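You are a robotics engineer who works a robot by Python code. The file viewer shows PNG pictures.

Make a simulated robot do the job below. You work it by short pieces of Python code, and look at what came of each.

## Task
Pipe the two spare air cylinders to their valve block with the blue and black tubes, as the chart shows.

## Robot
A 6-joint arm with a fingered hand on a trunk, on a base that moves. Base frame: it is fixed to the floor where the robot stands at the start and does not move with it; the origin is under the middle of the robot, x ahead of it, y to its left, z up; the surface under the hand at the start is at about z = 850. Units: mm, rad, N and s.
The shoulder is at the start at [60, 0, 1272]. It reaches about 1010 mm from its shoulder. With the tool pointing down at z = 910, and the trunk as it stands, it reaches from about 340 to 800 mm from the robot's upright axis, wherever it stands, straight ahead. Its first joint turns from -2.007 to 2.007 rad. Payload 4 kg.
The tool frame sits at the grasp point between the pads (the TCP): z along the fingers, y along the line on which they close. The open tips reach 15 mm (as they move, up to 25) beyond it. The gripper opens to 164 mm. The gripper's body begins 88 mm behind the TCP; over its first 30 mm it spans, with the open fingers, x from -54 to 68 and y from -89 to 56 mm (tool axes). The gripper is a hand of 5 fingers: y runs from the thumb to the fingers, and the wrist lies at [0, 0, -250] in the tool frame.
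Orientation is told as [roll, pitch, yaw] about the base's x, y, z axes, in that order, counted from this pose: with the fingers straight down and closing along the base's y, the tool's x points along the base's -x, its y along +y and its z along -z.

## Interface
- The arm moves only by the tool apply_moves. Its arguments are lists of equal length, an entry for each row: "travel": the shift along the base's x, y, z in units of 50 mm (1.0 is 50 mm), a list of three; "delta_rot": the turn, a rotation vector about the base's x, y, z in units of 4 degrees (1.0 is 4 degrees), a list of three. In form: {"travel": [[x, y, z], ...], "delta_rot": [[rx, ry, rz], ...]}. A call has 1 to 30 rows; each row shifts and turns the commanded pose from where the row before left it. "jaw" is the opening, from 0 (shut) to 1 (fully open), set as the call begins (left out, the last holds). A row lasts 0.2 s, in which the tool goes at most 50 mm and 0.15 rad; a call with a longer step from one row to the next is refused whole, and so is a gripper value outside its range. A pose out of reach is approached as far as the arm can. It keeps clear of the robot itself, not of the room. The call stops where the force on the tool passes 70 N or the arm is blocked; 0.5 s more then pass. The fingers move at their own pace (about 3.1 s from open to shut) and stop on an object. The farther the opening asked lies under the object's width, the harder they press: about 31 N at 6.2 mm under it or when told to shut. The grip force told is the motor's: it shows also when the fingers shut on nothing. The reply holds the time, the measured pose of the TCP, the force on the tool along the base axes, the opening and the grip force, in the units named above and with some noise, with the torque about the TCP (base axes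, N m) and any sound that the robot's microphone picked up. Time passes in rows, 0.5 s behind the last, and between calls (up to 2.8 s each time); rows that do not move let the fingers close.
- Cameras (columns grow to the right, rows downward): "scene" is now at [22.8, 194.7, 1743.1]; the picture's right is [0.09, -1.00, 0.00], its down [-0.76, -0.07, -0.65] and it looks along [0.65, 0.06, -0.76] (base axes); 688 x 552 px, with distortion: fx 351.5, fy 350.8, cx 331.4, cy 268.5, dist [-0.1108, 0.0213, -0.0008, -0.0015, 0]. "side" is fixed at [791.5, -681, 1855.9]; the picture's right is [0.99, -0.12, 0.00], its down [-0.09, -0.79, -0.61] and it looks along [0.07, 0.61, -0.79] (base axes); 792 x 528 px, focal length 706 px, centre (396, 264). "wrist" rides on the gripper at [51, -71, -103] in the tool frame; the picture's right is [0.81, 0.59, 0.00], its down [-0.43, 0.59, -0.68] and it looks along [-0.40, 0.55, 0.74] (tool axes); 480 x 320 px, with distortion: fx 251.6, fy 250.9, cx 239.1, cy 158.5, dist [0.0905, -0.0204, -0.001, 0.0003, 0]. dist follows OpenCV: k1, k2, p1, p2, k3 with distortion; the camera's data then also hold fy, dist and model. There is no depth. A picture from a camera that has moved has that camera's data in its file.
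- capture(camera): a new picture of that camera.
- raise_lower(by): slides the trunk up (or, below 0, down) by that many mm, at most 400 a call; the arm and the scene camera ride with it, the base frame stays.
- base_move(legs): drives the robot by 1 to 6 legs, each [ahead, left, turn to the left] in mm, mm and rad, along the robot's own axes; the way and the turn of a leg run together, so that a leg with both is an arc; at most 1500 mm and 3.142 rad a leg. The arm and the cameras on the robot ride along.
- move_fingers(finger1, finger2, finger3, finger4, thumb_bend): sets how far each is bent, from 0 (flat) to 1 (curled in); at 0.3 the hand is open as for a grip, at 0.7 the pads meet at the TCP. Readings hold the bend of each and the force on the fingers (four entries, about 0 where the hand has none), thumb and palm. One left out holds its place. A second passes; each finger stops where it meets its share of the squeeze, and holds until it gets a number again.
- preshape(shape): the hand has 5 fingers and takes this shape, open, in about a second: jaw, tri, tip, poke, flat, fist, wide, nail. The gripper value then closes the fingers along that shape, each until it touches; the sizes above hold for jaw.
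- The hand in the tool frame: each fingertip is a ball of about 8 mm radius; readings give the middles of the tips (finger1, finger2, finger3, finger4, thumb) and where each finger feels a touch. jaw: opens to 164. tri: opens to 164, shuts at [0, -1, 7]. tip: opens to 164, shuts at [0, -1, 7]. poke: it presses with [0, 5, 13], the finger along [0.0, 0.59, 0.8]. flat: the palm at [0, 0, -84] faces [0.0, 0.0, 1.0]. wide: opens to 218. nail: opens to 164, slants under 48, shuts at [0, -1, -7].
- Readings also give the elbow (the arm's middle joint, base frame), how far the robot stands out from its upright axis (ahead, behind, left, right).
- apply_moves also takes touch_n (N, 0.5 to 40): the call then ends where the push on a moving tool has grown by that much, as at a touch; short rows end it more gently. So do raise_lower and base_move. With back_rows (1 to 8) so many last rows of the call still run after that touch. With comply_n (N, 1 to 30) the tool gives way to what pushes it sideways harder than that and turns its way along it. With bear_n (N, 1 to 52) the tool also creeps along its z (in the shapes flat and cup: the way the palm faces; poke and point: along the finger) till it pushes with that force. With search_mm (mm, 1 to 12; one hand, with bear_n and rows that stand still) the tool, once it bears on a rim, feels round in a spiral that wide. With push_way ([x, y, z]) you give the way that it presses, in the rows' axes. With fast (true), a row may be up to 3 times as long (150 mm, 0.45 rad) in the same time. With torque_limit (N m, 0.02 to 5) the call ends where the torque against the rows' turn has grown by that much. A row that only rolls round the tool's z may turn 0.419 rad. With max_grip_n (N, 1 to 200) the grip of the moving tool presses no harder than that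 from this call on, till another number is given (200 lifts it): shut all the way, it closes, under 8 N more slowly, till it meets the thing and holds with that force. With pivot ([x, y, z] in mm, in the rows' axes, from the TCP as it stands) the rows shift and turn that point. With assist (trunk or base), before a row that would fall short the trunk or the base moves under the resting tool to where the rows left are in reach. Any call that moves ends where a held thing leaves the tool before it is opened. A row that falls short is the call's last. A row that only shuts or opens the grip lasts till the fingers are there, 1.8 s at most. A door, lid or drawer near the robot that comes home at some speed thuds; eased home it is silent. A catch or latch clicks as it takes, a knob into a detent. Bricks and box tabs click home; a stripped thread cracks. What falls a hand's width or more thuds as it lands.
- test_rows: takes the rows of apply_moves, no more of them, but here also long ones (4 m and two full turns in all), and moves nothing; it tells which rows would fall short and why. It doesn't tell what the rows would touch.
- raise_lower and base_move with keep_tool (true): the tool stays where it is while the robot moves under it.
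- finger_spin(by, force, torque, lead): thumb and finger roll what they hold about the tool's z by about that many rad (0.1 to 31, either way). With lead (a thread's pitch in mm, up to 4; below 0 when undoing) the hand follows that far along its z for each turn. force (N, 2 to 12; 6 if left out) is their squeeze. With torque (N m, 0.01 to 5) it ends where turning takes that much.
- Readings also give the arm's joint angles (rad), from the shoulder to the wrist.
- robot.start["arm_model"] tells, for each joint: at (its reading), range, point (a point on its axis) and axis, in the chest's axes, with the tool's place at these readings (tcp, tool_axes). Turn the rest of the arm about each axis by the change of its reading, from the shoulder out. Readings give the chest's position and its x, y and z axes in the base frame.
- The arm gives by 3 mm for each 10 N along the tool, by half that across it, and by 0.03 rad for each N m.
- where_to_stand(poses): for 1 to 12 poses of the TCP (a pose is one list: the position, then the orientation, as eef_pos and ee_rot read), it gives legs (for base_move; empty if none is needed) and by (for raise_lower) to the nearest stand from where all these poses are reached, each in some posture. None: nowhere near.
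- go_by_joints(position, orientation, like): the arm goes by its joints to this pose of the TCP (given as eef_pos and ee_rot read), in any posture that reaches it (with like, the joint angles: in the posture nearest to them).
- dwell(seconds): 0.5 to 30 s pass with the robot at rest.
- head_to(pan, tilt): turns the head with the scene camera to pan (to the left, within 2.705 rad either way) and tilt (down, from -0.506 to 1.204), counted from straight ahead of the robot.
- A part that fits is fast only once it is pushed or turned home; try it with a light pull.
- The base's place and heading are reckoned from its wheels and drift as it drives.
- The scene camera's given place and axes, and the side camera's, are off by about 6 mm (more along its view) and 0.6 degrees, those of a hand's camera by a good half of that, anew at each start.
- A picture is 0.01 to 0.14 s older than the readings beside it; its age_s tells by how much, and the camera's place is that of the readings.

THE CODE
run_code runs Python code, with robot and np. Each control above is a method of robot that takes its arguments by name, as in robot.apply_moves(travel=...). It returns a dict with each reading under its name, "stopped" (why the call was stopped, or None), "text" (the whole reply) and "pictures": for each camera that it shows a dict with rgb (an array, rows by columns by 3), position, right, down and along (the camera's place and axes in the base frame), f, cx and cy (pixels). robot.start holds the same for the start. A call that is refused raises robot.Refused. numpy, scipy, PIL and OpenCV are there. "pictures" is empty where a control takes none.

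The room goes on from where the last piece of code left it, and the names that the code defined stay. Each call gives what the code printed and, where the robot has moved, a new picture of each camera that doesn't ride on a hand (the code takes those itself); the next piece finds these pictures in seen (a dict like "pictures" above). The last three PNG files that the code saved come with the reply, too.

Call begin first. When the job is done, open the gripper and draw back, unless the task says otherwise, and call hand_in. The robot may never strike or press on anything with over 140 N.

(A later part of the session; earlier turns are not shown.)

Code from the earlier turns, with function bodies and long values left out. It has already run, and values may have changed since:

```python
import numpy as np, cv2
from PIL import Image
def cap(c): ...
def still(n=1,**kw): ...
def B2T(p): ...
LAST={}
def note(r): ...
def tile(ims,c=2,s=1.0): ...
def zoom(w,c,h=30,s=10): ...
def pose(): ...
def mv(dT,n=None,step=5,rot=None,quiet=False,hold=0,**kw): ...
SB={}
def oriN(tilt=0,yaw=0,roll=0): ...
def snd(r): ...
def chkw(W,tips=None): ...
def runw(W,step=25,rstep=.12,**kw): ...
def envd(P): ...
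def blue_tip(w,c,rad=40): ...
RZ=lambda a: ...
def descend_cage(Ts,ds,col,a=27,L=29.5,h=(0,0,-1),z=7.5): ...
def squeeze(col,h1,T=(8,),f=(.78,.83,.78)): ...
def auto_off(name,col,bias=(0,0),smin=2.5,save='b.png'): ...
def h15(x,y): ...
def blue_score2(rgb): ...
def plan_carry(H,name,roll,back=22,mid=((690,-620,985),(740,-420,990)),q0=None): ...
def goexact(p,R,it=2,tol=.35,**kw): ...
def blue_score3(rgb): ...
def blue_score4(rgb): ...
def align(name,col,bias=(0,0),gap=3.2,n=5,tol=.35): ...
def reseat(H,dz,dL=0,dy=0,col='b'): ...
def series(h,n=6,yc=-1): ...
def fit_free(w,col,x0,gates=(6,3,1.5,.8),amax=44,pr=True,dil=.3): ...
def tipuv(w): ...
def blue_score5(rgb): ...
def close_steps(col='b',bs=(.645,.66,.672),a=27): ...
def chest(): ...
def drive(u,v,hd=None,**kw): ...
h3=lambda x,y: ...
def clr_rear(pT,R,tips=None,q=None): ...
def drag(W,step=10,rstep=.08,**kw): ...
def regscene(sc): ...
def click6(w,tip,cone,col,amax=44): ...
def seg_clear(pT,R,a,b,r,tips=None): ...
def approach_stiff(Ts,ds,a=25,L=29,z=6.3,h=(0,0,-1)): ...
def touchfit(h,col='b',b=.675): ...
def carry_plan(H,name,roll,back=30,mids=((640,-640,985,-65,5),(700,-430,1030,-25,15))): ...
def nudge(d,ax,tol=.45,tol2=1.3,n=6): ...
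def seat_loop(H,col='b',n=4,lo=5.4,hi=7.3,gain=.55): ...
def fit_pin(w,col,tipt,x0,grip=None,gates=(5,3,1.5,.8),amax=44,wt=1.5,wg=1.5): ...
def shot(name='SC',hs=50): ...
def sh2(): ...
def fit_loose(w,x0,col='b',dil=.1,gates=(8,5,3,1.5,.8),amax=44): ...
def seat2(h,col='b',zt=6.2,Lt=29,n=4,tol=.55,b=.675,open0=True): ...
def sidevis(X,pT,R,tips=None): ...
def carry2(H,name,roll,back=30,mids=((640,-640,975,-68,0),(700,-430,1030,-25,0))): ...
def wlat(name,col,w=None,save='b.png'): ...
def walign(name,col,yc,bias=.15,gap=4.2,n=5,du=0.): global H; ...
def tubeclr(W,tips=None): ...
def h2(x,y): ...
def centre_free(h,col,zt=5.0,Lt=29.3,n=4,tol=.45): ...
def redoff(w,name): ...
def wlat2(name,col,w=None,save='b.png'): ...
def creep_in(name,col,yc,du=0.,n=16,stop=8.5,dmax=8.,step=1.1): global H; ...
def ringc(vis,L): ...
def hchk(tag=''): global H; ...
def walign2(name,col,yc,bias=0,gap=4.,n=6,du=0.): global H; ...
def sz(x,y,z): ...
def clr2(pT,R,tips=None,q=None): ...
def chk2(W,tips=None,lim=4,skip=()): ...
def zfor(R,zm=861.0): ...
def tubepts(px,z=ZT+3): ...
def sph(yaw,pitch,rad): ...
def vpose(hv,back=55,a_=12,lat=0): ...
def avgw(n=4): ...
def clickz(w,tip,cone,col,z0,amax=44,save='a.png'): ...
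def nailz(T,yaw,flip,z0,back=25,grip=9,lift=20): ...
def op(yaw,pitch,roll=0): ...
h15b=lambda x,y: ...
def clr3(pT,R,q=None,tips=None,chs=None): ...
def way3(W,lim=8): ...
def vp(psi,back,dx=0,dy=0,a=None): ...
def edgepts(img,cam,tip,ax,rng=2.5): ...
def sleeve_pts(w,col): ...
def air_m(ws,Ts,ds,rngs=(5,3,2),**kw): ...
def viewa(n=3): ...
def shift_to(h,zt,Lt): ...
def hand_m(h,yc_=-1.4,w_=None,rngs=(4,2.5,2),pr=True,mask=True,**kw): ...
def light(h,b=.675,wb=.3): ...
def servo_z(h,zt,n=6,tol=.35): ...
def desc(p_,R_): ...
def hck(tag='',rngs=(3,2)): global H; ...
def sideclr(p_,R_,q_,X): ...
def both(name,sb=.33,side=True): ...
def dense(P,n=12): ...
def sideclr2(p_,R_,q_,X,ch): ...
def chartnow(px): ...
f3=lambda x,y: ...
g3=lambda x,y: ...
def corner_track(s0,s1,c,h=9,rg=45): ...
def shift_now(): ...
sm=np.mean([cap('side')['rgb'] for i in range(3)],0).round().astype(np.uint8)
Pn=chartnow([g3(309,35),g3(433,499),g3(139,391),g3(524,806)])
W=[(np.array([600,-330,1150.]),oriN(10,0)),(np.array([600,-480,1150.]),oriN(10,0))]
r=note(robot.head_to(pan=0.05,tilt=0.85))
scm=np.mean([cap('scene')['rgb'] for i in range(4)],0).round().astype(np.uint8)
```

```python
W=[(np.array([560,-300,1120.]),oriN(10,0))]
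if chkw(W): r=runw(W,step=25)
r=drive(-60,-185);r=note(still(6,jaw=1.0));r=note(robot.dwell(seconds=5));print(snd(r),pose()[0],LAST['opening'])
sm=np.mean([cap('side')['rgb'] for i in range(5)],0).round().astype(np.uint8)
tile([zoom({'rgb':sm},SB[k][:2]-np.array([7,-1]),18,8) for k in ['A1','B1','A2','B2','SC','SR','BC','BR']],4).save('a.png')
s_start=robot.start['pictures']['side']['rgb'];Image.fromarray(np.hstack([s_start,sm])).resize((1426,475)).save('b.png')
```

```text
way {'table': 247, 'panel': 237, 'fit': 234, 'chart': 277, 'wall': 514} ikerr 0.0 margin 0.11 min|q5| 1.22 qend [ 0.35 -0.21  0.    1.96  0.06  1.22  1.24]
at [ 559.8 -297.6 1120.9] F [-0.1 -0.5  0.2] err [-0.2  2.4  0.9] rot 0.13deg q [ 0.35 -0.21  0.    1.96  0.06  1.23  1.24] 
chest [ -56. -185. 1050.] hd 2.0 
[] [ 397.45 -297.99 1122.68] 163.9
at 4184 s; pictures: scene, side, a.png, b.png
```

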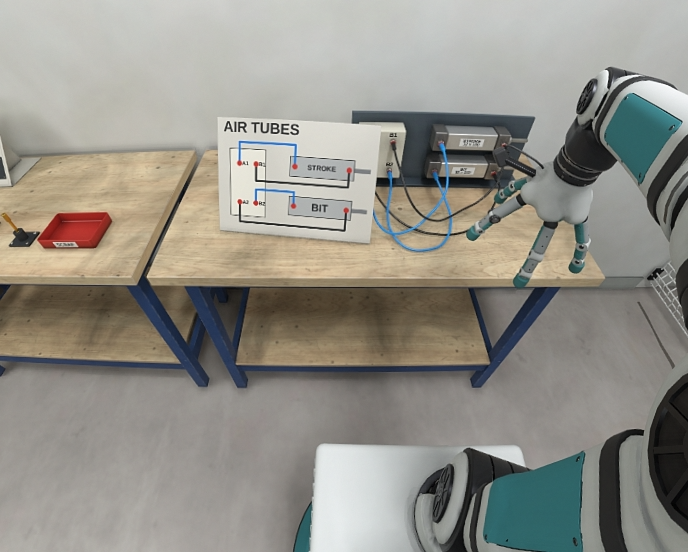

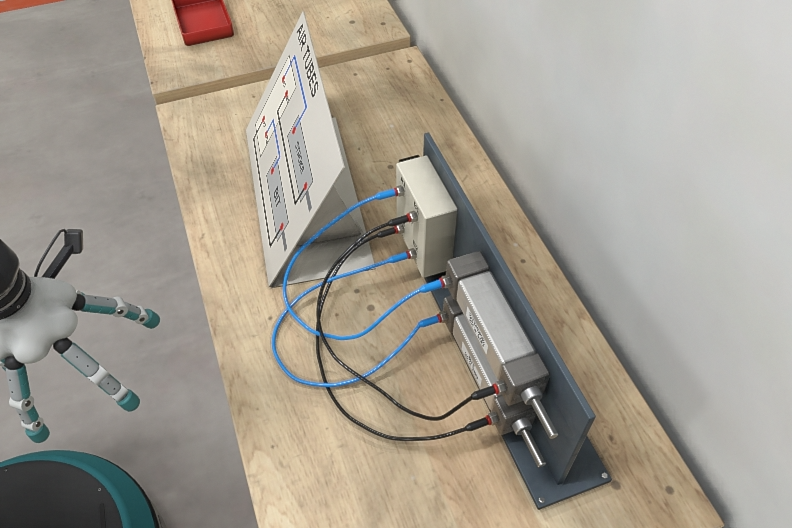

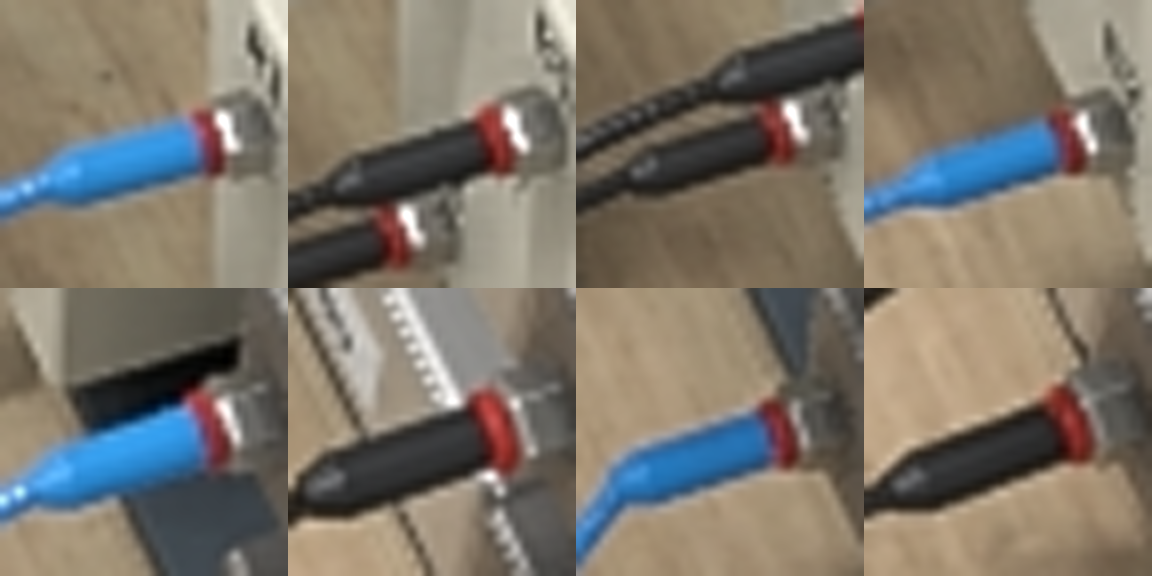

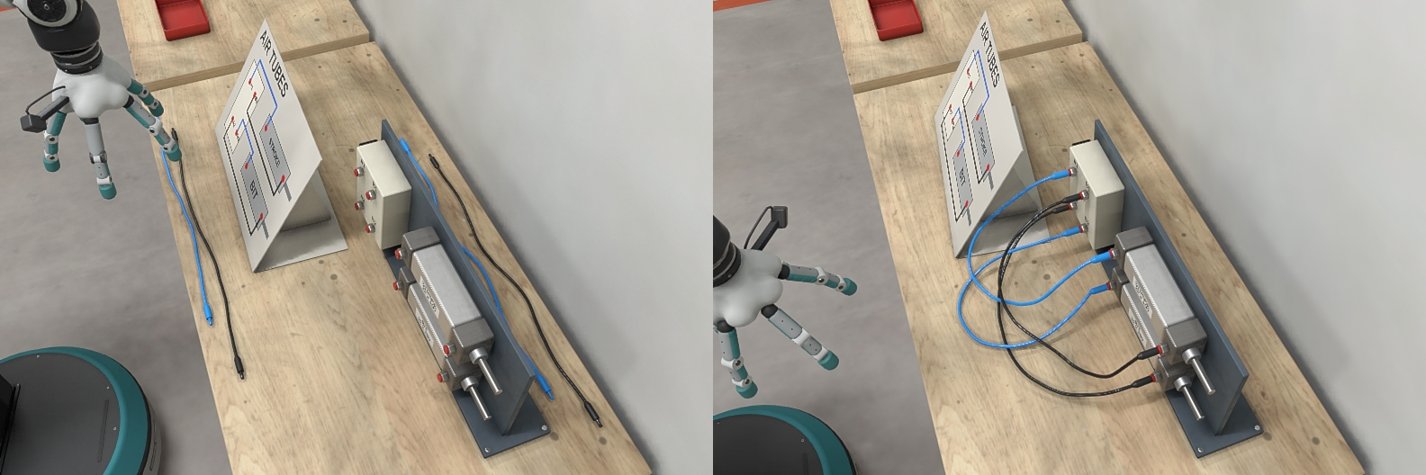

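Request:
hand_in()

```text
Handed in.
```

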